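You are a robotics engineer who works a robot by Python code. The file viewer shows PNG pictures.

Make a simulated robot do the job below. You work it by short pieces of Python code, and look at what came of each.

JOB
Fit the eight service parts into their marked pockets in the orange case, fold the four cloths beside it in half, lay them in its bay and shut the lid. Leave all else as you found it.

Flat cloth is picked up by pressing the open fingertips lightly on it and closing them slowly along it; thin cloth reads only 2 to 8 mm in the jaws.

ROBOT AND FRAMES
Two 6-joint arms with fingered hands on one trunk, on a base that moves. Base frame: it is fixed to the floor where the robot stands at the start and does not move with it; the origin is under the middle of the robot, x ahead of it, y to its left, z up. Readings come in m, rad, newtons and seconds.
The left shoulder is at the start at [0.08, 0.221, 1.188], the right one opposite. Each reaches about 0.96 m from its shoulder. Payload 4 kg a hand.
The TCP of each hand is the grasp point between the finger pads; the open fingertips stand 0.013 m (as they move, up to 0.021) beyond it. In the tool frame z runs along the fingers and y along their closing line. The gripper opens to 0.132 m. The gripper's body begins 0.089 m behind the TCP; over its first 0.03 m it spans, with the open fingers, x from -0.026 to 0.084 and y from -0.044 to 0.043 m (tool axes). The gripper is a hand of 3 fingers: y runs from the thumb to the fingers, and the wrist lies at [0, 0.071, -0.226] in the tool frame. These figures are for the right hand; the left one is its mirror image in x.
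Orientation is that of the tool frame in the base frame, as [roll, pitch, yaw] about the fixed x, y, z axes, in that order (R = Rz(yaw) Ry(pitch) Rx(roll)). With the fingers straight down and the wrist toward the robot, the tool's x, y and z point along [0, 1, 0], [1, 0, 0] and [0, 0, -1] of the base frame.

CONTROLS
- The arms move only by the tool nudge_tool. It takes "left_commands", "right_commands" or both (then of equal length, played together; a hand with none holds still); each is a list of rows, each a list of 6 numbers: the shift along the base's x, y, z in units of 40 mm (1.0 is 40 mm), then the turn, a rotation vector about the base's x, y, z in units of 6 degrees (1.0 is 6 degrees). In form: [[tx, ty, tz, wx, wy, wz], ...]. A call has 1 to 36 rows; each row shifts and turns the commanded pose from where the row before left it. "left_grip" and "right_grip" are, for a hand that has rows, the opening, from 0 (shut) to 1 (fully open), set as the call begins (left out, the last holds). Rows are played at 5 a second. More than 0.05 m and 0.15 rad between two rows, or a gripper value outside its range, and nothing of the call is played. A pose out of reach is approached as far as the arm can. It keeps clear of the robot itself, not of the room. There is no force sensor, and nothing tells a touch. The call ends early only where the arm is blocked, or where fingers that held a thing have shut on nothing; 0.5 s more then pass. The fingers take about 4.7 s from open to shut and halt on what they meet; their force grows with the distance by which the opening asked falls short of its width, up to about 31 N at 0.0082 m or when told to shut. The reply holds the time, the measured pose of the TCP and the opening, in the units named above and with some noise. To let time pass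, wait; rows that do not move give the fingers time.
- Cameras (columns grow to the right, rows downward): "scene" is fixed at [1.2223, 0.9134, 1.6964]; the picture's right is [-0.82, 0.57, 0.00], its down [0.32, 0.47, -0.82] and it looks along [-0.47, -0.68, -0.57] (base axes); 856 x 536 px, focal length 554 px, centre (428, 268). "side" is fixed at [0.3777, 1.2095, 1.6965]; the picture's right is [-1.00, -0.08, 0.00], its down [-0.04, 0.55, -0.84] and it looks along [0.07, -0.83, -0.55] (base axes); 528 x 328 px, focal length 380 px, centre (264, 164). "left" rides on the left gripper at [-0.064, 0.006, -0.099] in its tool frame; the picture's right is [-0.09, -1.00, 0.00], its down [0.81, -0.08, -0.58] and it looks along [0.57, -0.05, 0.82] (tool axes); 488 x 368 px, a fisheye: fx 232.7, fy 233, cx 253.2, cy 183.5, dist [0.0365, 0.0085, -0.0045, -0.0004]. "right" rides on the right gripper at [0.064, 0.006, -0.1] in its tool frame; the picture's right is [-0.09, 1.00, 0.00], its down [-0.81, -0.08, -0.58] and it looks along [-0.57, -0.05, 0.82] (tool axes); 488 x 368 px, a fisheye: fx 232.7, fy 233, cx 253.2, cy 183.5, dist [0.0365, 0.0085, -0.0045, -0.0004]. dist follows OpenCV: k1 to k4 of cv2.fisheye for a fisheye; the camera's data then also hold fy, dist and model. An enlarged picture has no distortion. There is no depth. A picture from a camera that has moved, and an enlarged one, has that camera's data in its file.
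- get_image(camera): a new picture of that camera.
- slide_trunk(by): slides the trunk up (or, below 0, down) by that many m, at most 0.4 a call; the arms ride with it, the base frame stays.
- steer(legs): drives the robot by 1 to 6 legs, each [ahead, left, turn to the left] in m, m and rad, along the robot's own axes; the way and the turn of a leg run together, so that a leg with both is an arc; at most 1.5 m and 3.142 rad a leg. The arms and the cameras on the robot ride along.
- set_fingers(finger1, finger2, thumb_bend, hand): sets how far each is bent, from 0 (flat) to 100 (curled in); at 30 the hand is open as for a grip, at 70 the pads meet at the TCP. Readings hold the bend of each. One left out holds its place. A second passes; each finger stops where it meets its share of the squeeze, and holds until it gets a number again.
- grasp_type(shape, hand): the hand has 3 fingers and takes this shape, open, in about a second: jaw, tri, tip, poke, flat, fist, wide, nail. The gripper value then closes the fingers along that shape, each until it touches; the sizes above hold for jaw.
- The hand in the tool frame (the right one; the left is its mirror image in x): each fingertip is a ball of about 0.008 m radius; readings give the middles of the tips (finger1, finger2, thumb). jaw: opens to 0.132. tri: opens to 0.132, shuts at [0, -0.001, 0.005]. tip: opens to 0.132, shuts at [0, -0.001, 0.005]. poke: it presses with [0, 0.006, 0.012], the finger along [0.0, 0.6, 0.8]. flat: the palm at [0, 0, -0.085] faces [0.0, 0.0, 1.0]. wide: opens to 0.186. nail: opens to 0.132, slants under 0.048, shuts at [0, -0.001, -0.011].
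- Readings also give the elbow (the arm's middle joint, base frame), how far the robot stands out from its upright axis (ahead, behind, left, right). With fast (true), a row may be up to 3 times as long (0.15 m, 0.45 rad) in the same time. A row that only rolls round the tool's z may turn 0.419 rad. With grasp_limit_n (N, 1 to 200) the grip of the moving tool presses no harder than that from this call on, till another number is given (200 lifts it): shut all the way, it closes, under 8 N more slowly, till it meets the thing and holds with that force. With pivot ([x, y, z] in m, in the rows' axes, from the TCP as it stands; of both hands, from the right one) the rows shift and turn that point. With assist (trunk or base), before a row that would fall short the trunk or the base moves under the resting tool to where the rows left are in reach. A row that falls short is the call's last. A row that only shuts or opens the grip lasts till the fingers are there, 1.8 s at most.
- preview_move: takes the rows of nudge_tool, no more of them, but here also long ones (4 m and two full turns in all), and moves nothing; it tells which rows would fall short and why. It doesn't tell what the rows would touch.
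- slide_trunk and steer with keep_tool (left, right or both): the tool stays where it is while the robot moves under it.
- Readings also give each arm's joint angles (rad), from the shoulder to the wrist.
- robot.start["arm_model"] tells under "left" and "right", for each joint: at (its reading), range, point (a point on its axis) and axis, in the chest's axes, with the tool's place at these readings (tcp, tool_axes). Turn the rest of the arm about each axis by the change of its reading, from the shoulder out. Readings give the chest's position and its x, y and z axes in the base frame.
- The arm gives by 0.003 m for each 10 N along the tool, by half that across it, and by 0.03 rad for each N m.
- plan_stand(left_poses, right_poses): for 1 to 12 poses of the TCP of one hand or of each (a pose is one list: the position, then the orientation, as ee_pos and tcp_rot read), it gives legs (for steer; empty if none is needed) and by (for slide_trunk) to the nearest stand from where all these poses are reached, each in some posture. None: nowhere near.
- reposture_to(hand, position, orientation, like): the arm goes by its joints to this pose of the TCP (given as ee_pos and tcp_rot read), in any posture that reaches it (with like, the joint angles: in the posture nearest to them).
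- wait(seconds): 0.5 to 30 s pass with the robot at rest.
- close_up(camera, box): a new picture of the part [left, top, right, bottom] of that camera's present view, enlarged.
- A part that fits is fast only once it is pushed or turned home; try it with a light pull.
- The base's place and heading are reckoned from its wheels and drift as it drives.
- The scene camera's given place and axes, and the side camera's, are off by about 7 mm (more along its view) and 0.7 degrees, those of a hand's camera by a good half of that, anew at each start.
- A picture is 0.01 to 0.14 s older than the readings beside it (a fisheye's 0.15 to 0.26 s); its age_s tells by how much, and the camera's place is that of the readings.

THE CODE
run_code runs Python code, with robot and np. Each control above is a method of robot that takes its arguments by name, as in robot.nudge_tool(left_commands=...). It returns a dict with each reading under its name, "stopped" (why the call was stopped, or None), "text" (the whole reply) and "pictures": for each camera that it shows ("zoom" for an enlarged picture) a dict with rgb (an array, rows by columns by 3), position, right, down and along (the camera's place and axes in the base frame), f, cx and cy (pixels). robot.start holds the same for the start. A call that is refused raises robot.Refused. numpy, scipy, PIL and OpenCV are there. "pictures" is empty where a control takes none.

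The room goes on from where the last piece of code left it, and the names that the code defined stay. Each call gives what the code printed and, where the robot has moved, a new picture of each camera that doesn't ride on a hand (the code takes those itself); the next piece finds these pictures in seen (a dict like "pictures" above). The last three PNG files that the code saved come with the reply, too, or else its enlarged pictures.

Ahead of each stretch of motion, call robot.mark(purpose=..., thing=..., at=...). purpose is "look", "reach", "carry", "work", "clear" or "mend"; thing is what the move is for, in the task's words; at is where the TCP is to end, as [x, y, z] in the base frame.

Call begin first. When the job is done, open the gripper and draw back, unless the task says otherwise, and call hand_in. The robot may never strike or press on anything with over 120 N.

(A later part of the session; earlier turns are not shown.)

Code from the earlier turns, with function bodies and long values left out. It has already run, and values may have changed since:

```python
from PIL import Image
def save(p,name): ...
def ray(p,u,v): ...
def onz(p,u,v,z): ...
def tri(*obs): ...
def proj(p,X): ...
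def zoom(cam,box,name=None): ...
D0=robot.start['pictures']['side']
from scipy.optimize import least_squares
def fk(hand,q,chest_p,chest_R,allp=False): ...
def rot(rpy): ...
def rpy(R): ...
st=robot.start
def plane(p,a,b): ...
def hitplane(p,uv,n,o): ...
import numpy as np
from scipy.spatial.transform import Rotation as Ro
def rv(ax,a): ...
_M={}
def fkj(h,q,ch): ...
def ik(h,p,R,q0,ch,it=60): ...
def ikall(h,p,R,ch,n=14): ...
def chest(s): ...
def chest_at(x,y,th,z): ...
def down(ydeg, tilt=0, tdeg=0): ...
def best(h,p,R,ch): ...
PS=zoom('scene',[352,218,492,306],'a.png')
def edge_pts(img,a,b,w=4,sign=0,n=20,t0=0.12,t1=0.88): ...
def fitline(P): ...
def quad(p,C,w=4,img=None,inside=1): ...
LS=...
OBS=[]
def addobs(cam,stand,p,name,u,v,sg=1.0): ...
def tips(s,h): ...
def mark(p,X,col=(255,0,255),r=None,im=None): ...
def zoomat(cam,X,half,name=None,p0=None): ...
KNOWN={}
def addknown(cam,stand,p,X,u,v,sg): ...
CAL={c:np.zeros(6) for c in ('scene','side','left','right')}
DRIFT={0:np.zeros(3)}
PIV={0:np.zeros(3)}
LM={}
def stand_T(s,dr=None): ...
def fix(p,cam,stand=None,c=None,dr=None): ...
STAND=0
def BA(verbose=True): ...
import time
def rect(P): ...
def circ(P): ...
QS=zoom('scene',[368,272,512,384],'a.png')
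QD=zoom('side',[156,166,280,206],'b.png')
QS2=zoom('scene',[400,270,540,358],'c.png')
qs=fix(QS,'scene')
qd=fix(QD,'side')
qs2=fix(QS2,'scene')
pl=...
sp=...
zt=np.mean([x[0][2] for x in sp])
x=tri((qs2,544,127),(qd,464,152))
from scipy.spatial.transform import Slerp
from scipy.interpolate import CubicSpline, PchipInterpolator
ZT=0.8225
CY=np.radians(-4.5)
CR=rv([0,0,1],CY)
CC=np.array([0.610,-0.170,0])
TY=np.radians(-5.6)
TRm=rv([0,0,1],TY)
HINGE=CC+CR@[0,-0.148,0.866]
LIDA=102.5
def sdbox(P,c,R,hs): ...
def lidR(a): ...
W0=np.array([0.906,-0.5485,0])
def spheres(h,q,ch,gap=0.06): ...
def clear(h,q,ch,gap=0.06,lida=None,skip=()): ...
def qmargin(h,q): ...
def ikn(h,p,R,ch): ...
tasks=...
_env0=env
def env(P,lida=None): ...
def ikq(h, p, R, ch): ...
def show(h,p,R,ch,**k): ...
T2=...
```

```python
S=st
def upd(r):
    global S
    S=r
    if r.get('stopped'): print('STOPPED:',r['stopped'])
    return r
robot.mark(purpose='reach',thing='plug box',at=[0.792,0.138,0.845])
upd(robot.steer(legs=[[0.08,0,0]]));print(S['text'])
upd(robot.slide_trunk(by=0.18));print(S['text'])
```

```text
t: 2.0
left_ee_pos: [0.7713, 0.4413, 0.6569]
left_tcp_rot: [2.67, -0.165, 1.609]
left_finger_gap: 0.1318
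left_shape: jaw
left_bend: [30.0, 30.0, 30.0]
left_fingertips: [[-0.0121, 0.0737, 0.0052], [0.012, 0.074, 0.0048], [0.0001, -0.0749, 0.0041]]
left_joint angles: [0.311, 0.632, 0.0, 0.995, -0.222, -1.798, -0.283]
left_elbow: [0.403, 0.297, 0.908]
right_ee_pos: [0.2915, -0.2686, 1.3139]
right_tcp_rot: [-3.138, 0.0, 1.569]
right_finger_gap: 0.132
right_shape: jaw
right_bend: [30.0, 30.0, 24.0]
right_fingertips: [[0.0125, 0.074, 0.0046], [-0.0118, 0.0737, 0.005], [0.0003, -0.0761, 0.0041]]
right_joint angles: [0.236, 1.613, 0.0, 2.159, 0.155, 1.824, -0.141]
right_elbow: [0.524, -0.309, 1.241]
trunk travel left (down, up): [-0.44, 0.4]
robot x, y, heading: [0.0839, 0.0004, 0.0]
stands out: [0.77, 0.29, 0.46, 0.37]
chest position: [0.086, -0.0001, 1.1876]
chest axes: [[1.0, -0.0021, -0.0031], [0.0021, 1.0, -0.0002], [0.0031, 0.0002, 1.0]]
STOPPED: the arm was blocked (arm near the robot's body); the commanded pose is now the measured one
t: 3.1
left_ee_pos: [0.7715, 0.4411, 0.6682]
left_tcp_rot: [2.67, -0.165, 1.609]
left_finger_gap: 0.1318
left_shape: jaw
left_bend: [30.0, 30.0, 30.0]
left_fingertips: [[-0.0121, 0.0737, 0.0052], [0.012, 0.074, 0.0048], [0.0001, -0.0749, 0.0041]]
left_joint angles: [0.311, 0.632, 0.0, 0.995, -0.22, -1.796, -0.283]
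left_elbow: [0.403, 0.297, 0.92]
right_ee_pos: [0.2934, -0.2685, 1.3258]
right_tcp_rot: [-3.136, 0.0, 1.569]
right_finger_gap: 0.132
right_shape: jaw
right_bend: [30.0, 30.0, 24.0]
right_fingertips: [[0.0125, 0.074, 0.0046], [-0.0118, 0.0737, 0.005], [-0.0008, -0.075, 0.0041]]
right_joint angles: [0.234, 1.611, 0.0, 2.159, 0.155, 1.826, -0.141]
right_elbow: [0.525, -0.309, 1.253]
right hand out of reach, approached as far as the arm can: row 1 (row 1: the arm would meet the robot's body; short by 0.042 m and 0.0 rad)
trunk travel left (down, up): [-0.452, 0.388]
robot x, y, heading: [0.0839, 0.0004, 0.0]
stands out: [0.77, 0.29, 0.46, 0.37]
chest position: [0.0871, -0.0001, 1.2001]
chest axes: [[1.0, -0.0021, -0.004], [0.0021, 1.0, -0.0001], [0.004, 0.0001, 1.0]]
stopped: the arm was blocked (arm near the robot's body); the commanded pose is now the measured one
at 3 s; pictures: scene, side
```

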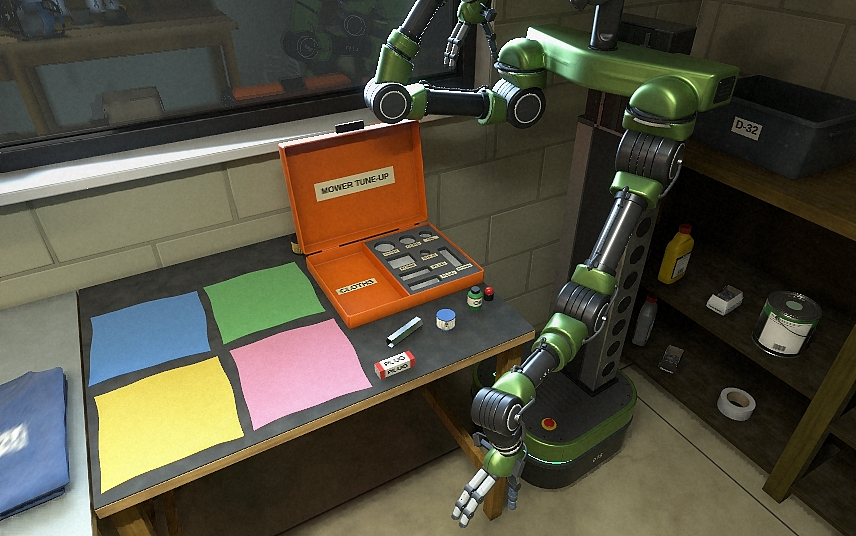

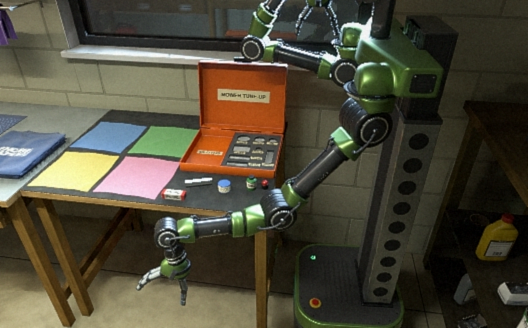

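```python
def meas(h,s=None):
    s=s or S;return np.array(s[h+'_ee_pos'],float),rot(s[h+'_tcp_rot'])
CMD={}
def sync(*hs):
    for h in hs or ('left','right'): CMD[h]=meas(h)
def qnow(h): return np.array(S[h+'_joint angles'],float)
def rows_of(h,poses,start=None):
    p,R=start or CMD[h];rows=[]
    for p2,R2 in poses:
        rows.append([float(x) for x in np.r_[(np.array(p2)-p)/0.04,np.degrees(Ro.from_matrix(R2@R.T).as_rotvec())/6]]);p,R=np.array(p2,float),R2
    return rows
def path(wps,vmax=0.036,wmax=0.125,nmin=2,ease=True,n=None):
    # smooth path through (p,R) waypoints; the first is the start and is not returned
    P=np.array([w[0] for w in wps],float);Rs=Ro.from_matrix([w[1] for w in wps])
    dl=np.linalg.norm(np.diff(P,axis=0),axis=1)/vmax;da=(Rs[1:]*Rs[:-1].inv()).magnitude()/wmax
    s=np.r_[0,np.cumsum(np.maximum(np.maximum(dl,da),1e-3))];f=PchipInterpolator(s,P);sl=Slerp(s,Rs)
    ss=np.linspace(0,s[-1],600);PP=f(ss);RR=sl(ss)
    c=np.r_[0,np.cumsum(np.maximum(np.linalg.norm(np.diff(PP,axis=0),axis=1)/vmax,(RR[1:]*RR[:-1].inv()).magnitude()/wmax)+1e-9)]
    N=n or max(nmin,int(np.ceil(c[-1]+(1.6 if ease else 0))))
    w=np.ones(N)
    if ease and N>=4: w[0]=0.55;w[-1]=0.35;w[-2]=0.75
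    t=np.clip(np.interp(np.cumsum(w)/w.sum()*c[-1],c,ss),0,s[-1])
    return [(f(x),sl(x).as_matrix()) for x in t]
def check(h,poses,gap=0.06,q0=None,ch=None,lida=None,skip=(),v=True):
    ch=ch or chest(S);q=qnow(h) if q0 is None else q0;worst={};mm=(9,0,0);emax=0;dq=0;Q=[]
    Rs,ts=stand_T(STAND) if q0 is None or True else (np.eye(3),0)
    chw=(Rs@ch[0]+ts,Rs@ch[1])
    for i,(p,R) in enumerate(poses):
        q2,e=ik(h,np.array(p),R,q,ch);dq=max(dq,np.abs(q2-q).max());q=q2;emax=max(emax,e);Q.append(q)
        m=qmargin(h,q)
        if m[0]<mm[0]:mm=(m[0],m[1],i)
        for k,(d,n) in clear(h,q,chw,gap,lida[i] if isinstance(lida,(list,np.ndarray)) else lida,skip).items():
            if d<worst.get(k,(9,))[0]:worst[k]=(round(float(d),3),n,i)
    if v: print(h,len(poses),'rows; ik err %.4f; max dq %.2f; margin %.2f j%d @%d'%(emax,dq,*mm),{k:w for k,w in worst.items() if w[0]<0.06},'end q',np.round(q,2))
    return Q
def play(left=None,right=None,lg=None,rg=None,quiet=False,**kw):
    n=max(len(left or []),len(right or []));D={}
    for h,ps in (('left',left),('right',right)):
        if ps: D[h]=list(ps)+[ps[-1]]*(n-len(ps))
    for i in range(0,n,36):
        a=dict(kw)
        for h,ps in D.items():
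            a[h+'_commands']=rows_of(h,ps[i:i+36]);g=lg if h=='left' else rg
            if g is not None and i==0:a[h+'_grip']=float(g)
        r=upd(robot.nudge_tool(**a))
        for h,ps in D.items(): CMD[h]=(np.array(ps[i:i+36][-1][0],float),ps[i:i+36][-1][1])
        if r.get('stopped') or 'out of reach' in r['text']:
            print(r['text']);sync(*D);break
    if not quiet:
        for h in D:
            p,R=meas(h);print('t',S['t'],h,p,'err mm',np.round((p-CMD[h][0])*1e3,1),'deg',np.round(np.degrees(Ro.from_matrix(R@CMD[h][1].T).as_rotvec()),2),'gap',S[h+'_finger_gap'],'q',qnow(h),'chest z',S['chest position'][2])
    return r
sync()
ch=chest(S);q=qnow('right');p0,R0_,_,_=fkj('right',q,ch);q2=q+[-0.05,-0.02,0,-0.25,0,0,0];p1,R1,_,_=fkj('right',q2,ch);print(p1-p0)
P=path([CMD['right'],(CMD['right'][0]+p1-p0,R1@R0_.T@CMD['right'][1])]);check('right',P,0.13)
print(robot.preview_move(right_commands=rows_of('right',P))['text'])
```

```text
[0.031  0.001  0.0536]
right 4 rows; ik err 0.0000; max dq 0.10; margin 0.17 j6 @1 {'lid': (0.045, 'elbow', 0)} end q [ 0.18  1.58  0.    1.9   0.15  1.83 -0.14]
every row is in reach
right fingertips at the last pose, as now bent (base frame): [[0.391, -0.252, 1.356], [0.392, -0.275, 1.355], [0.248, -0.272, 1.396]]
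at 3 s; pictures: scene, side
```

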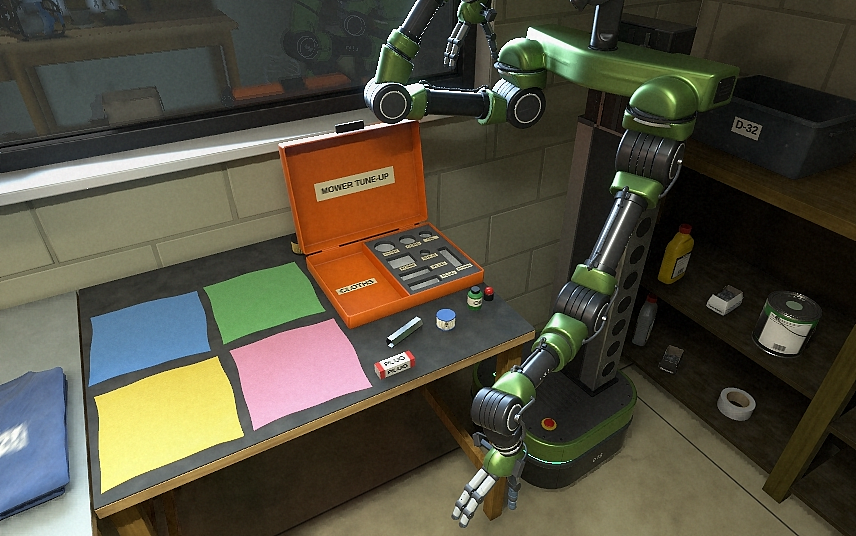

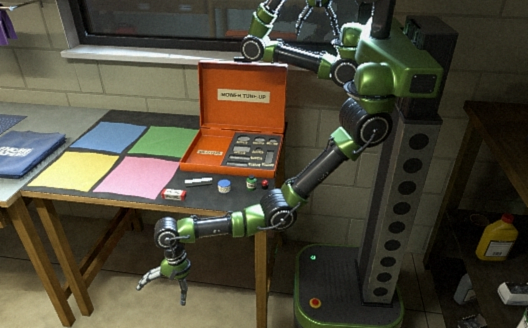

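```python
q2=q+[-0.05,0.01,0,-0.3,0,-0.02,0];p1,R1,_,_=fkj('right',q2,ch)
P=path([CMD['right'],(CMD['right'][0]+p1-p0,R1@R0_.T@CMD['right'][1])]);check('right',P,0.13)
robot.mark(purpose='clear',thing='right hand from its own shoulder',at=[float(x) for x in P[-1][0]])
play(right=P)
robot.mark(purpose='reach',thing='plug box',at=[0.792,0.138,0.845])
upd(robot.slide_trunk(by=1.37-S['chest position'][2]));print(S['text']);sync()
```

```text
right 5 rows; ik err 0.0001; max dq 0.08; margin 0.17 j6 @0 {'lid': (0.046, 'elbow', 0)} end q [ 0.18  1.61  0.    1.85  0.15  1.81 -0.14]
t 5.5 right [ 0.3185 -0.2677  1.398 ] err mm [-3.2 -0.2  0.6] deg [ 0.13 -0.42 -0.15] gap 0.132 q [ 0.19   1.625  0.     1.864  0.157  1.801 -0.147] chest z 1.2003
t: 8.0
left_ee_pos: [0.7709, 0.4412, 0.8378]
left_tcp_rot: [2.67, -0.165, 1.609]
left_finger_gap: 0.1318
left_shape: jaw
left_bend: [30.0, 30.0, 30.0]
left_fingertips: [[-0.0121, 0.0737, 0.0052], [0.012, 0.074, 0.0048], [0.0001, -0.0749, 0.0041]]
left_joint angles: [0.311, 0.628, 0.0, 1.0, -0.222, -1.799, -0.283]
left_elbow: [0.402, 0.297, 1.088]
right_ee_pos: [0.3186, -0.2678, 1.5665]
right_tcp_rot: [-2.841, -0.07, 1.607]
right_finger_gap: 0.132
right_shape: jaw
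right_bend: [30.0, 30.0, 24.0]
right_fingertips: [[0.0125, 0.074, 0.0046], [-0.0118, 0.0737, 0.005], [-0.0008, -0.075, 0.0041]]
right_joint angles: [0.19, 1.625, 0.0, 1.864, 0.157, 1.801, -0.147]
right_elbow: [0.527, -0.293, 1.427]
trunk travel left (down, up): [-0.621, 0.219]
robot x, y, heading: [0.0839, 0.0004, 0.0]
stands out: [0.77, 0.29, 0.46, 0.35]
chest position: [0.0865, -0.0, 1.3688]
chest axes: [[1.0, -0.0021, -0.003], [0.0021, 1.0, -0.0002], [0.003, 0.0002, 1.0]]
at 8 s; pictures: scene, side
```

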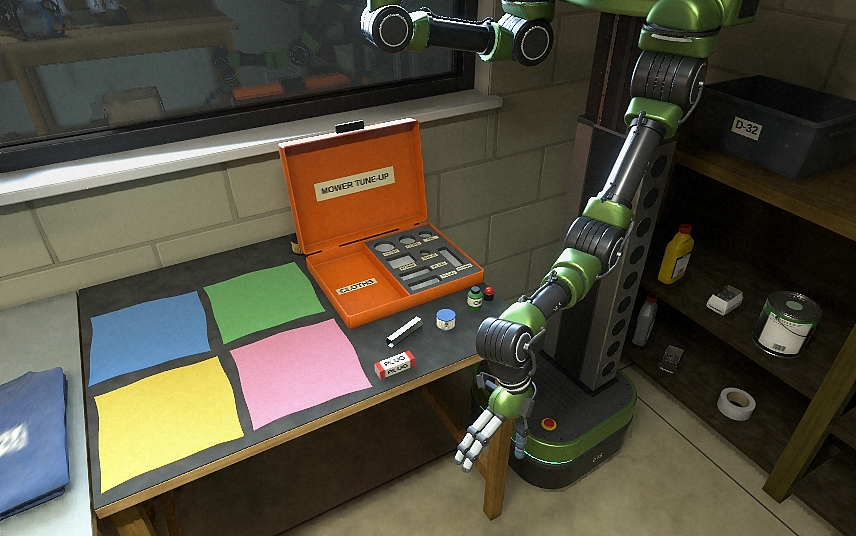

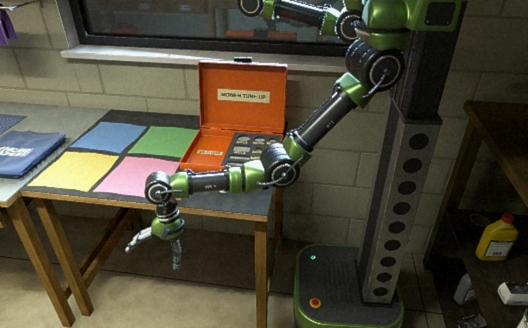

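```python
STAND=1;DRIFT[1]=np.zeros(3);PIV[1]=np.array([0.084,0,0])
def slerp(R1,R2,t): return Ro.from_rotvec(Ro.from_matrix(R2@R1.T).as_rotvec()*t).as_matrix()@R1
p0,Rl=CMD['left'];Rg=down(85.5)
P=path([(p0,Rl),([0.775,0.33,0.895],slerp(Rl,Rg,0.45)),([0.79,0.18,0.915],slerp(Rl,Rg,0.92)),([0.792,0.138,0.89],Rg)])
check('left',P,0.08,skip=('low',))
print(robot.preview_move(left_commands=rows_of('left',P))['text'])
play(left=P,lg=0.36);print(S['left_fingertips'],S['left_bend'])
G1=zoomat('scene',[[0.792,0.138,0.865]],72);G2=zoomat('side',[[0.792,0.138,0.865]],44)
TL=tips(S,'left')
mark(fix(G1,'scene'),TL,r=.008).save('a.png');mark(fix(G2,'side'),TL,r=.008).save('b.png')
def hand(h,name=None):
    p=robot.get_image(camera=h)['pictures'][h]
    if name: Image.fromarray(p['rgb']).resize((976,736),Image.LANCZOS).save(name)
    return p
H1=hand('left','c.png')
```

```text
left 15 rows; ik err 0.0254; max dq 0.16; margin 0.00 j6 @3 {'table': (0.051, 'tip', 14)} end q [-0.02  0.78  0.    0.86  0.7  -1.66  1.57]
left hand would fall short: row 4, 5, 6, 7, 8 (row 4: joint 5 at its end (1 is at the shoulder); short by 0.009 m and 0.052 rad; another posture of the arm reaches the last pose; with assist the robot looks for a place from which the rows are in reach)
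left fingertips at the last pose, as now bent (base frame): [[0.809, 0.211, 0.887], [0.785, 0.213, 0.887], [0.785, 0.063, 0.888]]
t: 10.2
left_ee_pos: [0.7735, 0.3857, 0.8741]
left_tcp_rot: [2.753, -0.063, 1.949]
left_finger_gap: 0.0465
left_shape: jaw
left_bend: [56.0, 56.0, 56.0]
left_fingertips: [[-0.0119, 0.0325, 0.0042], [0.0131, 0.0324, 0.0043], [0.0004, -0.032, 0.0048]]
left_joint angles: [0.241, 0.686, 0.0, 1.021, -0.017, -2.019, 0.143]
left_elbow: [0.422, 0.283, 1.103]
left hand out of reach, approached as far as the arm can: row 4 (row 4: joint 5 at its end (1 is at the shoulder); short by 0.009 m and 0.052 rad)
right_ee_pos: [0.3189, -0.2679, 1.5673]
right_tcp_rot: [-2.841, -0.07, 1.605]
right_finger_gap: 0.132
right_shape: jaw
right_bend: [30.0, 30.0, 24.0]
right_fingertips: [[0.0125, 0.074, 0.0046], [-0.0118, 0.0737, 0.005], [-0.0008, -0.075, 0.0041]]
right_joint angles: [0.19, 1.628, 0.0, 1.861, 0.157, 1.801, -0.148]
right_elbow: [0.527, -0.293, 1.428]
left joints allow a turn about the tool's z of: [0.0, -2.793]
trunk travel left (down, up): [-0.621, 0.219]
robot x, y, heading: [0.0839, 0.0004, 0.0]
stands out: [0.74, 0.29, 0.42, 0.35]
chest position: [0.087, -0.0001, 1.3685]
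chest axes: [[1.0, -0.0021, -0.0034], [0.0021, 1.0, -0.0001], [0.0034, 0.0001, 1.0]]
t 10.2 left [0.7735 0.3857 0.8741] err mm [0. 0. 0.] deg [0. 0. 0.] gap 0.0465 q [ 0.241  0.686  0.     1.021 -0.017 -2.019  0.143] chest z 1.3685
[[-0.0119, 0.0325, 0.0042], [0.0131, 0.0324, 0.0043], [0.0004, -0.032, 0.0048]] [56.0, 56.0, 56.0]
at 10 s; pictures: scene, side, a.png, b.png, c.png
```

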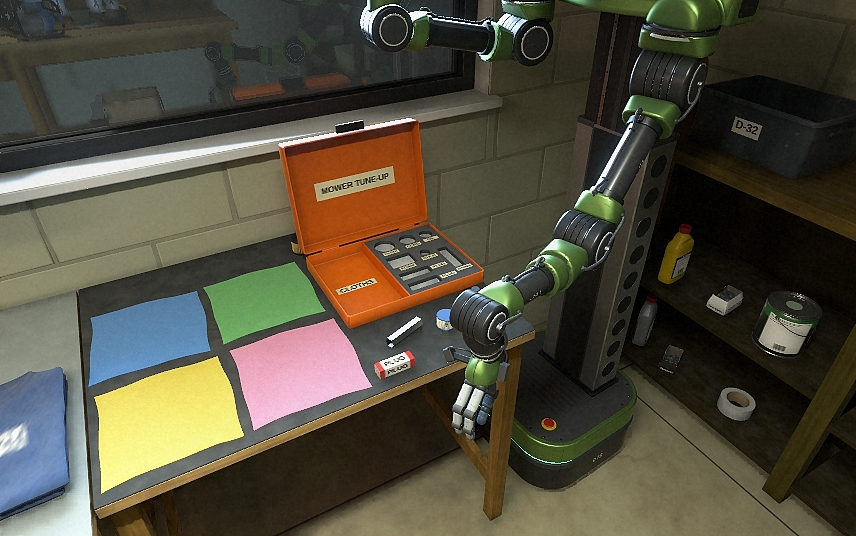

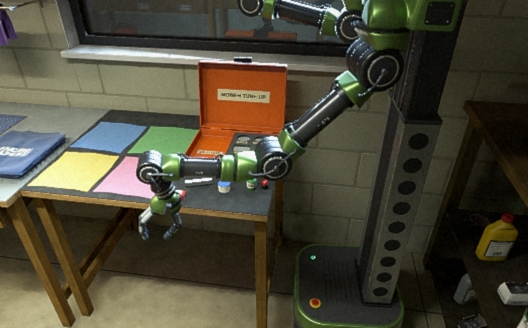

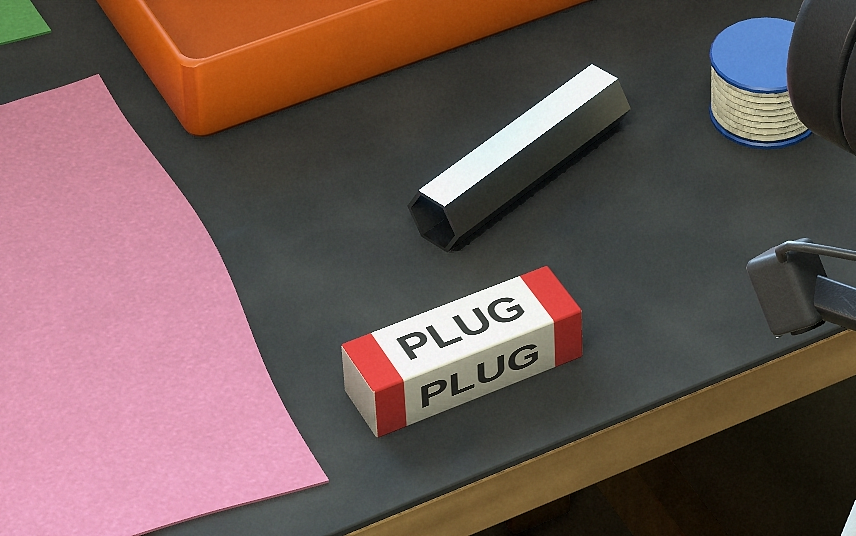

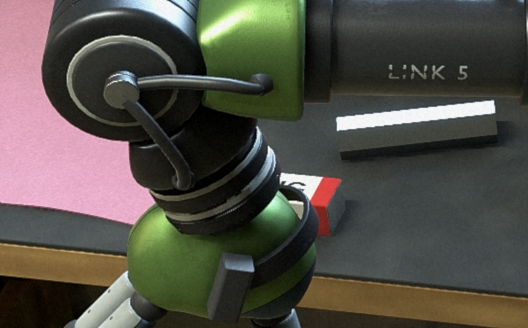

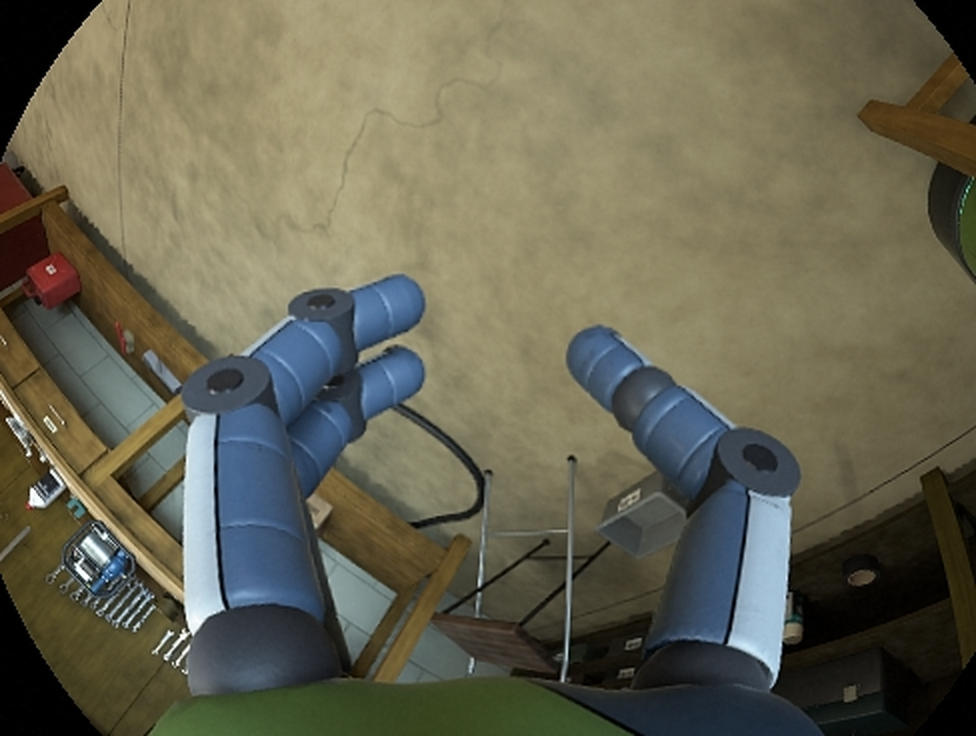

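```python
def jpath(h,wps,vmax=0.036,wmax=0.125,start=None,q0=None,ch=None):
    # joint-space path through Cartesian waypoints, returned as poses
    ch=ch or chest(S);q=qnow(h) if q0 is None else q0;st_=start or CMD[h];W=[st_]+list(wps);Q=[q]
    for p,R in wps:
        q2,e=ik(h,np.array(p,float),R,Q[-1],ch,150)
        if e>1e-3:
            q2=ikq(h,p,R,ch);assert q2 is not None,('no ik',p)
        Q.append(q2)
    Q=np.array(Q);s=np.r_[0,np.cumsum([max(np.linalg.norm(np.array(b[0])-a[0])/vmax,np.abs(qb-qa).max()/wmax,1e-3) for a,b,qa,qb in zip(W,W[1:],Q,Q[1:])])]
    f=PchipInterpolator(s,Q);E=[]
    for (p,R),qq in zip(W,Q):
        pp,RR,_,_=fkj(h,qq,ch);E.append(np.r_[np.array(p)-pp,Ro.from_matrix(R@RR.T).as_rotvec()])
    E=np.array(E);D=[]
    for x in np.linspace(0,s[-1],60):
        pp,RR,_,_=fkj(h,f(x),ch);e=np.array([np.interp(x,s,E[:,k]) for k in range(6)]);D.append((pp+e[:3],Ro.from_rotvec(e[3:]).as_matrix()@RR))
    return path(D,vmax,wmax)
def ok(h,P,minclear=0.012,start=None,**k):
    Q=check(h,P,**k);ch=k.get('ch') or chest(S)
    e=max(np.linalg.norm(fkj(h,q,ch)[0]-p[0]) for q,p in zip(Q,P));assert e<0.002,('ik',e)
    t=robot.preview_move(**{h+'_commands':rows_of(h,P[:36])})['text']
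    assert 'every row is in reach' in t,t
    Rs,ts=stand_T(STAND);chw=(Rs@ch[0]+ts,Rs@ch[1]);la=k.get('lida')
    c=min(d for i,q in enumerate(Q) for d,n in clear(h,q,chw,k.get('gap',.06),la[i] if isinstance(la,(list,np.ndarray)) else la,k.get('skip',())).values());assert c>minclear,('clear',c)
    return P
sync('left')
P=jpath('left',[([0.785,0.24,0.905],down(70,8,0)),([0.792,0.138,0.885],Rg)])
ok('left',P,gap=0.05,skip=('low',))
play(left=P);print(S['left_fingertips'],S['left_bend'])
G1=zoomat('scene',[[0.792,0.138,0.865]],72);G2=zoomat('side',[[0.792,0.138,0.865]],44)
TL=tips(S,'left')
mark(fix(G1,'scene'),TL,r=.008).save('a.png');mark(fix(G2,'side'),TL,r=.008).save('b.png')
H1=hand('left','c.png')
```

```text
left 13 rows; ik err 0.0003; max dq 0.14; margin 0.00 j6 @0 {'table': (0.046, 'tip', 12)} end q [-0.02  0.78  0.    0.85  0.7  -1.65  1.56]
t 13.2 left [0.7905 0.1379 0.8865] err mm [-1.5 -0.1  1.5] deg [0.34 0.26 0.23] gap 0.0467 q [-0.017  0.761  0.     0.895  0.696 -1.674  1.585] chest z 1.3685
[[-0.0119, 0.0325, 0.0042], [0.0131, 0.0324, 0.0043], [0.0004, -0.032, 0.0048]] [56.0, 56.0, 56.0]
at 13 s; pictures: scene, side, a.png, b.png, c.png
```

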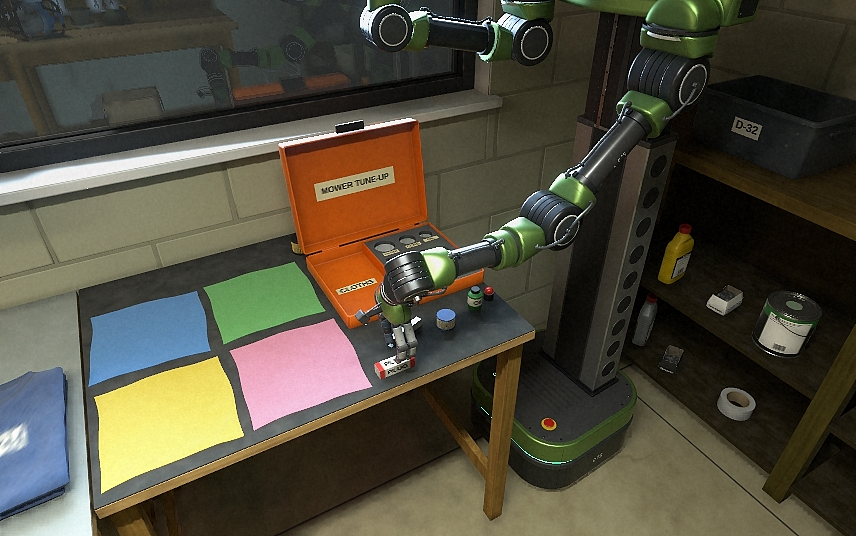

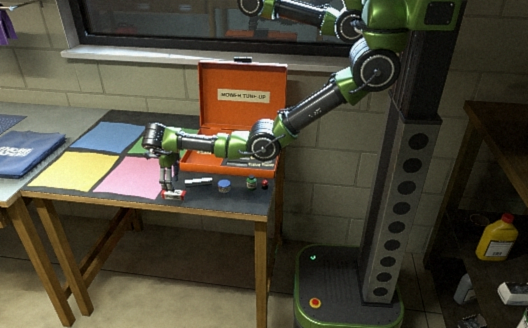

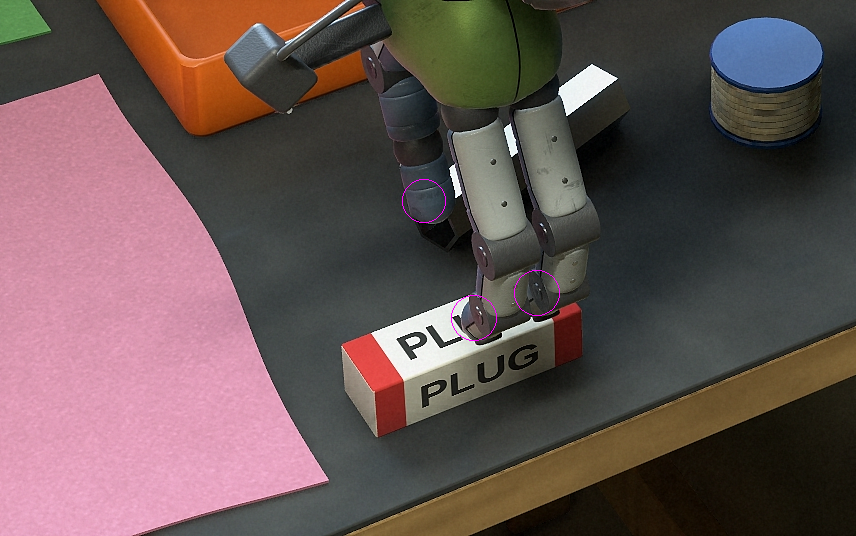

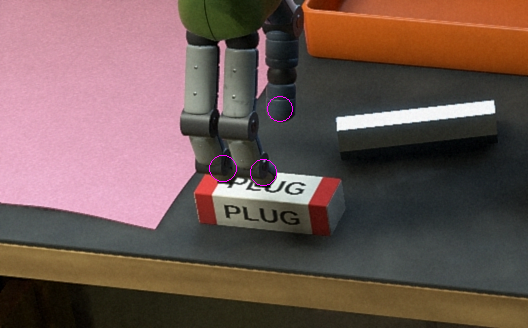

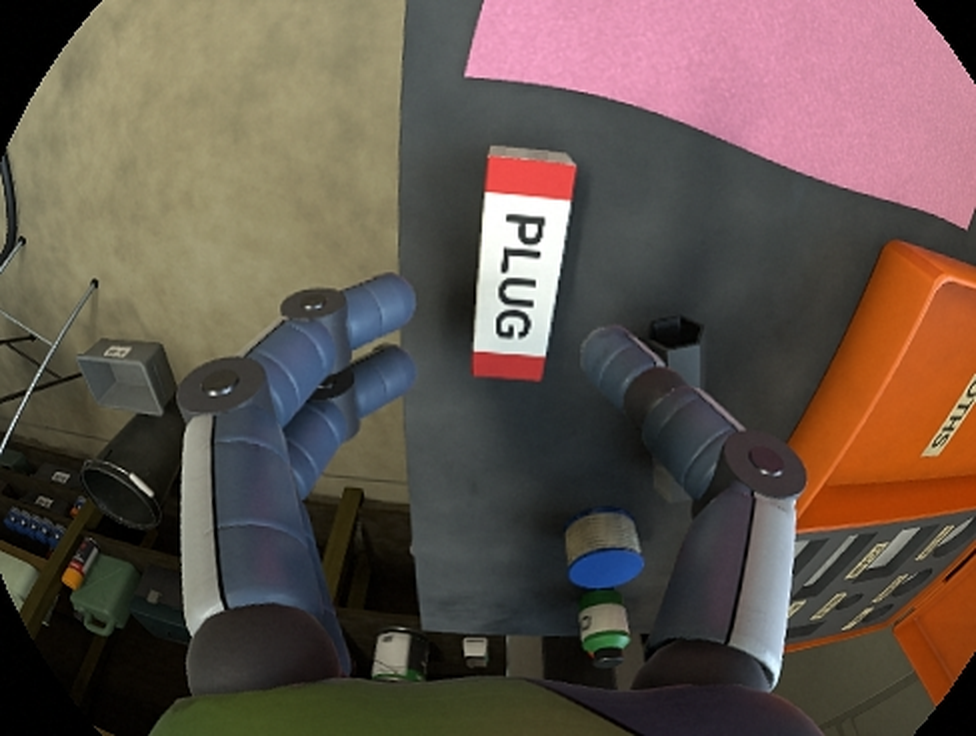

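```python
HZ=zoom('left',[170,50,350,230],'a.png')
print({a:b for a,b in HZ.items() if a!='rgb'})
hz=fix(HZ,'left');corn=np.array([x[0] for x in pl[:4]])
print(proj(hz,corn),proj(hz,TL))
im=mark(hz,TL,r=.008);mark(hz,corn,im=im);im.resize((976,976),Image.LANCZOS).save('a.png')
save(G1,'b.png')
```

```text
{'position': array([0.8544, 0.1388, 0.9857]), 'right': array([ 0.0173, -0.9998, -0.0036]), 'down': array([-0.8155, -0.0162,  0.5786]), 'along': array([-0.5785, -0.007 , -0.8156]), 'f': 540.2, 'cx': 223.4, 'cy': 368.5, 'age_s': 0.241}
[[300.0711  96.5148]
 [252.4134 387.6653]
 [173.4038 377.4946]
 [188.2125  87.5532]] [[ 74.253  273.7281]
 [ 81.8155 370.8128]
 [362.9208 345.1743]]
at 13 s; pictures: a.png, b.png
```

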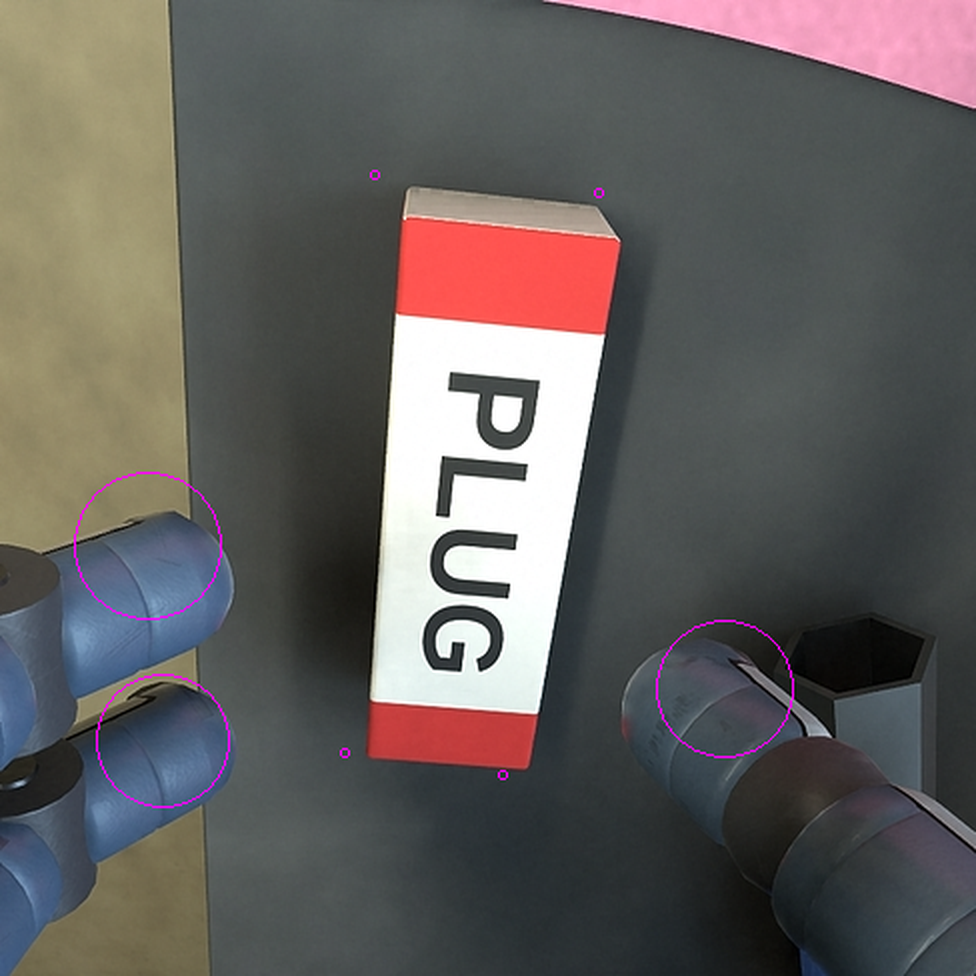

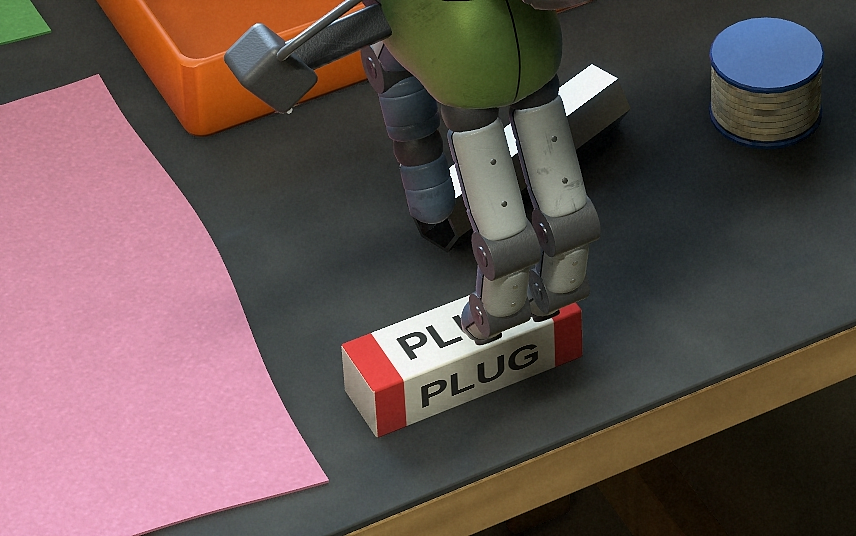

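```python
src=None
import inspect
# looser prior along the view for hand cameras
def BA(verbose=True,nfev=40):
    cams=list(CAL);stands=[s for s in DRIFT if s!=0]
    cnt={}
    for o in OBS: cnt.setdefault(o[3],set()).add(tuple(o[2]['position']))
    names=[n for n in cnt if n not in KNOWN and len(cnt[n])>1]
    for n in names:
        if n not in LM: LM[n]=tri(*[(fix(o[2],o[0],o[1]),o[4],o[5]) for o in OBS if o[3]==n])[0]
    groups={}
    for o in OBS:
        if o[3] in KNOWN or o[3] in names: groups.setdefault((o[0],o[1],tuple(o[2]['position']),tuple(o[2]['along']),o[2]['f'],o[2]['cx'],o[2]['cy']),[]).append(o)
    poses=sorted({k[2:4] for k in groups if k[0] in('left','right')});ni={n:i for i,n in enumerate(names)}
    a=6*len(cams);b=a+3*len(stands);c_=b+6*len(poses)
    x0=np.r_[np.concatenate([CAL[c] for c in cams]),np.array([DRIFT[s] for s in stands]).ravel(),np.zeros(6*len(poses)),np.concatenate([LM[n] for n in names])]
    fl=[ni[n] for n in names if n[:-1] in LS]
    def res(x,det=False):
        C={c:x[6*i:6*i+6] for i,c in enumerate(cams)};D={s:x[a+3*i:a+3*i+3] for i,s in enumerate(stands)};D[0]=np.zeros(3)
        PE=x[b:c_].reshape(-1,6);X=x[c_:].reshape(-1,3);out=[]
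        for k,g in groups.items():
            hd=k[0] in('left','right');pe=PE[poses.index(k[2:4])] if hd else 0
            kn=[o for o in g if o[3] in KNOWN];un=[o for o in g if o[3] not in KNOWN];es=[]
            if un: es.append((proj(fix(g[0][2],k[0],k[1],C[k[0]]+pe,D[k[1]]),X[[ni[o[3]] for o in un]])-np.array([o[4:6] for o in un]))/np.array([o[6] for o in un])[:,None])
            if kn:
                R,t=stand_T(k[1],D[k[1]]);P=np.array([KNOWN[o[3]][1] for o in kn])@R.T+t
                es.append((proj(fix(g[0][2],k[0],k[1],C[k[0]],D[k[1]]),P)-np.array([o[4:6] for o in kn]))/np.array([o[6] for o in kn])[:,None])
            e=np.vstack(es);out.append(e.ravel())
            if det and (np.sqrt((e**2).mean())>0.9 or np.abs(e).max()>3): print(k[0],k[1],len(g),'rms %.2f'%np.sqrt((e**2).mean()),[(o[3],np.round(ee,1).tolist()) for o,ee in zip(un+kn,e) if np.abs(ee).max()>2.5])
        for c in cams:
            out.append(C[c]/(np.array([.005,.005,.012,.008,.008,.008]) if c in('scene','side') else np.array([.003,.003,.008,.005,.005,.005])))
        for s in stands: out.append(D[s]/([.003,.003,.005] if s==1 else [.03,.03,.04]))
        out.append((PE/[.0005,.0005,.0005,.0015,.0015,.0015]).ravel())
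        out.append((X[fl,2]-X[fl,2].mean())/0.0003)
        return np.concatenate(out)
    s=least_squares(res,x0,x_scale=0.005,method='lm',max_nfev=nfev*len(x0));x=s.x
    for i,c in enumerate(cams):CAL[c]=x[6*i:6*i+6].copy()
    for i,s_ in enumerate(stands):DRIFT[s_]=x[a+3*i:a+3*i+3].copy()
    for n,i in ni.items():LM[n]=x[c_+3*i:c_+3*i+3].copy()
    if verbose:
        res(x,True);sd=np.sqrt(np.diag(np.linalg.inv(s.jac.T@s.jac)))
        for i,c in enumerate(cams):print(c,CAL[c],'+-',sd[6*i:6*i+6])
        print('drift',DRIFT,'sd',sd[a:b],'sd lm',sd[c_:c_+3]);print('pose err',np.abs(x[b:c_].reshape(-1,6)).max(0),'FILTER0',LM['FILTER0'],'SPAN2',LM['SPAN2'])
for X,uv in zip(TL,[(82.5,291.5),(86,373.5),(344,353)]): addknown('left',1,HZ,X,*uv,3)
addknown('scene',1,G1,TL[2],427,203,3);addknown('side',1,G2,TL[2],280,109,2)
for i,(a,b,c) in enumerate([((114,440),(33,177),(310.5,119.5)),((281,376),(127,184),(265,384.5)),((308,413),(118,205),(183.5,379)),((141,479),(23,197),(201,108.5)),((145,514),(26,218),(204,93))]):
    addobs('scene',0,QS,'pl%d'%i,*a,1);addobs('side',0,QD,'pl%d'%i,*b,1);addobs('left',1,HZ,'pl%d'%i,*c,1)
addobs('left',1,H1,'pFR',465/2,77/2,.7)
for i,a in [(0,(341.5,345.5)),(3,(373,392)),(4,(378,438))]: addobs('scene',1,G1,'pl%d'%i,*a,1)
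t=time.time();BA();print(time.time()-t)
print(rect([LM['pl%d'%i] for i in range(4)]),LM['pl4'])
```

```text
scene [-0.0013 -0.0017  0.005   0.0027 -0.0096 -0.0029] +- [0.0026 0.0024 0.0017 0.0016 0.002  0.001 ]
side [-0.003   0.0049 -0.0026  0.0011  0.0033  0.0012] +- [0.0028 0.0025 0.0018 0.0016 0.0019 0.0011]
left [ 0.0013 -0.0018 -0.0095 -0.0019 -0.0012 -0.    ] +- [0.0008 0.0007 0.001  0.0046 0.0047 0.0043]
right [ 0.0012 -0.0003  0.0103 -0.0028  0.0027 -0.0031] +- [0.0017 0.0021 0.0024 0.0035 0.0032 0.0025]
drift {0: array([0., 0., 0.]), 1: array([-0.0004,  0.0013,  0.002 ])} sd [0.0009 0.0022 0.0032] sd lm [0.0008 0.0015 0.0009]
pose err [0.0004 0.0001 0.0002 0.0003 0.0006 0.0003] FILTER0 [ 0.6072 -0.2349  0.8556] SPAN2 [ 0.4368 -0.0463  0.8557]
1.1870737075805664
c [0.7916 0.1361 0.844 ]  a 0.0848 @175.6  b 0.0278 @85.9 [0.8348 0.1469 0.8211]
at 13 s; pictures: none, as the robot has not moved
```

```python
ZT=0.821;ZF=0.8556
def w2t(p,R=None):
    Rs,ts=stand_T(STAND);p=Rs.T@(np.array(p,float)-ts)
    return p if R is None else (p,Rs.T@R)
def t2w(p,R=None):
    Rs,ts=stand_T(STAND);p=Rs@np.array(p,float)+ts
    return p if R is None else (p,Rs@R)
def hold(h,n=1): return [CMD[h]]*n
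def L(x): return [round(float(v),4) for v in x]
sync('left')
g=w2t([0.7916,0.1361,0.8425],down(85.7))
robot.mark(purpose='reach',thing='plug box',at=L(g[0]))
play(left=path([CMD['left'],g],vmax=0.018))
play(left=hold('left'),lg=0,grasp_limit_n=10);print(S['left_fingertips'],S['left_bend'])
HZ=zoom('left',[170,70,350,290],'a.png');G1=zoomat('scene',[[0.792,0.138,0.865]],72,'b.png')
```

```text
t 14.6 left [0.7933 0.1333 0.843 ] err mm [ 1.1 -0.1  0.5] deg [-0.03  0.    0.02] gap 0.0467 q [-0.024  0.791  0.     0.712  0.698 -1.548  1.485] chest z 1.3685
t 16.2 left [0.7932 0.1333 0.8426] err mm [ 1.  -0.1  0.1] deg [-0.04 -0.11  0.02] gap 0.0248 q [-0.023  0.791  0.     0.714  0.698 -1.548  1.485] chest z 1.3685
[[-0.0123, 0.0194, 0.0047], [0.0119, 0.0207, 0.0053], [0.0, -0.0201, 0.0037]] [63.0, 62.0, 63.0]
at 16 s; pictures: scene, side, a.png, b.png
```

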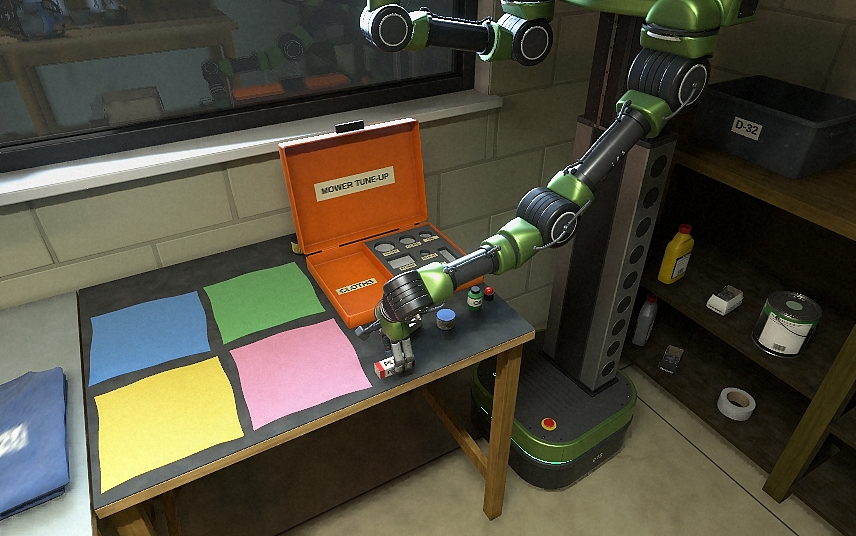

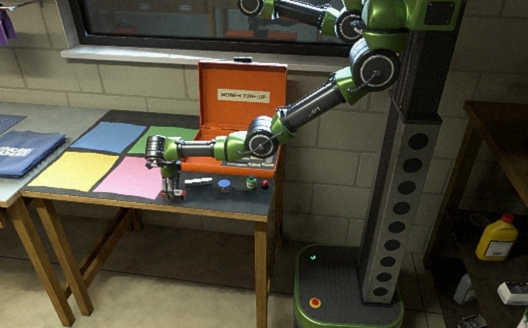

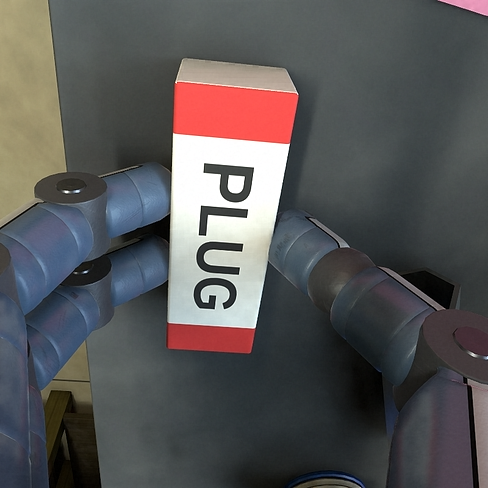

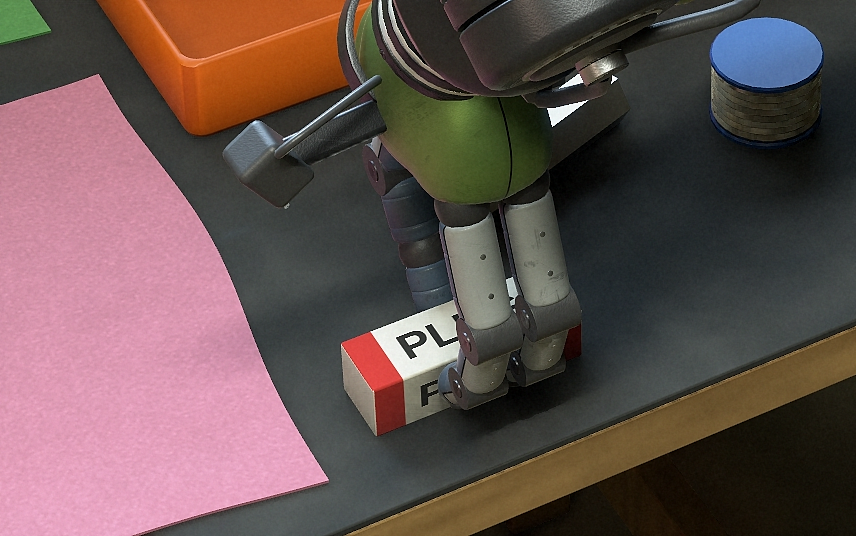

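```python
g1=fix(G1,'scene');hz=fix(HZ,'left');pw,Rw=t2w(*meas('left'))
tool=lambda X:(np.array(X)-pw)@Rw
x=tri((g1,455,386),(hz,70,186));print('distal joint face',tool(x[0]),x[1])
def ontool(p,u,v,xv): return tool(hitplane(p,(u,v),Rw[:,0],pw+Rw[:,0]*xv))
xv=tool(x[0])[0]
print('mid joint',ontool(g1,466,342,xv-0.001))
print('thumb ball joint',ontool(hz,340,280,0),'thumb tip',ontool(hz,298,240,0),'thumb mid',ontool(hz,472,345,-0.012), ontool(g1,372,166,-0.012))
print('disc r',ontool(hz,35,188,xv),ontool(hz,106,188,xv))
C=[(175.5,81),(299,94),(252,353),(166.5,348)]
print(rect([onz(hz,*c,0.844) for c in C]))
```

```text
distal joint face [-0.02    0.0365 -0.0135] [7.914180316737892e-05, 7.914180316746973e-05]
mid joint [-0.021   0.0497 -0.0467]
thumb ball joint [-0.     -0.0301 -0.0148] thumb tip [ 0.     -0.0214  0.0025] thumb mid [-0.012  -0.0454 -0.0471] [-0.012  -0.0438 -0.0518]
disc r [-0.02    0.0435 -0.0156] [-0.02    0.0285 -0.0129]
c [0.7918 0.1368 0.844 ]  a 0.0281 @-94.4  b 0.0854 @175.4
at 16 s; pictures: none, as the robot has not moved
```

```python
def pockets():
    ps=fix(PS,'scene',0);z=np.mean([LM[n+str(i)][2] for n in LS for i in range(2)]);out={}
    for n,C in {'FOAM':[(204,251),(348,208),(402,264),(255,309)],'PLUG1':[(283,344),(461,288),(495,321),(315,381)],'PLUG2':[(338,405),(519,345),(554,380),(372,442)],'SPAN':[(516,189),(571,171),(690,280),(633,298)]}.items():
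        out[n]=np.mean([onz(ps,*c,z) for c in C],0)
    for n,C in {'FILTER':[(137,172),(200,137),(264,170),(200,206)],'CORD':[(288,130),(339,103),(391,130),(340,157)],'OIL':[(409,98),(449,77),(490,98),(450,119)],'BULB':[(414,209),(445,191),(477,209),(446,226)]}.items():
        out[n]=np.r_[circ([onz(ps,*c,z) for c in C])[0],z]
    return out
PK=pockets();print(PK)
d=LM['SPAN2']-LM['OIL1'];print(np.degrees(np.arctan2(*(LM['FILTER0']-LM['OIL1'])[1::-1])),[np.degrees(np.arctan2(*(LM[n+'0']-LM[n+'1'])[1::-1])) for n in LS])
PYAW=-4.3
def inhand(h,c,yaw):
    p,R=t2w(*meas(h));return (np.array(c)-p)@R,R.T@rv([0,0,1],np.radians(yaw))
def handfor(rel,c,yaw):
    R=rv([0,0,1],np.radians(yaw))@rel[1].T;return w2t(np.array(c)-R@rel[0],R)
REL=inhand('left',[0.7918,0.1368,ZT],-4.5)   # bottom centre of the box
sync('left');p0,R0_=CMD['left']
hv=handfor(REL,PK['PLUG1']+[0,0,0.008],PYAW);print(hv[0])
P=path([CMD['left'],(p0+[-0.004,-0.004,0.04],R0_),([0.73,0.06,0.92],R0_),(hv[0]+[0.02,0.02,0.028],hv[1]),hv],vmax=0.034)
ok('left',P,gap=0.027)
robot.mark(purpose='carry',thing='plug box',at=L(hv[0]-[0,0,0.016]))
play(left=P)
HZ=zoom('left',[130,50,390,310],'a.png');G1=zoomat('scene',[PK['PLUG1']],72,'b.png');G2=zoomat('side',[PK['PLUG1']],44,'c.png')
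```

```text
{'FOAM': array([ 0.5811, -0.1774,  0.8557]), 'PLUG1': array([ 0.581 , -0.106 ,  0.8557]), 'PLUG2': array([ 0.5847, -0.0556,  0.8557]), 'SPAN': array([ 0.459 , -0.1184,  0.8557]), 'FILTER': array([ 0.5824, -0.2659,  0.8557]), 'CORD': array([ 0.5093, -0.2606,  0.8557]), 'OIL': array([ 0.4499, -0.2557,  0.8557]), 'BULB': array([ 0.5058, -0.1752,  0.8557])}
-1.399207247832795 [np.float64(-4.23419293359807), np.float64(-4.09103065184075), np.float64(-4.150716558250972), np.float64(-4.408801203068987), np.float64(-4.277076270545415), np.float64(-4.346181849097537), np.float64(-4.082198032331285), np.float64(-4.16847257167927)]
[ 0.5819 -0.1091  0.8853]
left 13 rows; ik err 0.0001; max dq 0.16; margin 0.25 j6 @4 {} end q [-0.55  0.34  0.    1.58  0.61 -1.56  2.15]
t 20.0 left [ 0.5814 -0.1091  0.8848] err mm [-0.5  0.  -0.5] deg [ 0.12 -0.01 -0.2 ] gap 0.0253 q [-0.548  0.337  0.     1.593  0.607 -1.562  2.154] chest z 1.3685
at 20 s; pictures: scene, side, a.png, b.png, c.png
```

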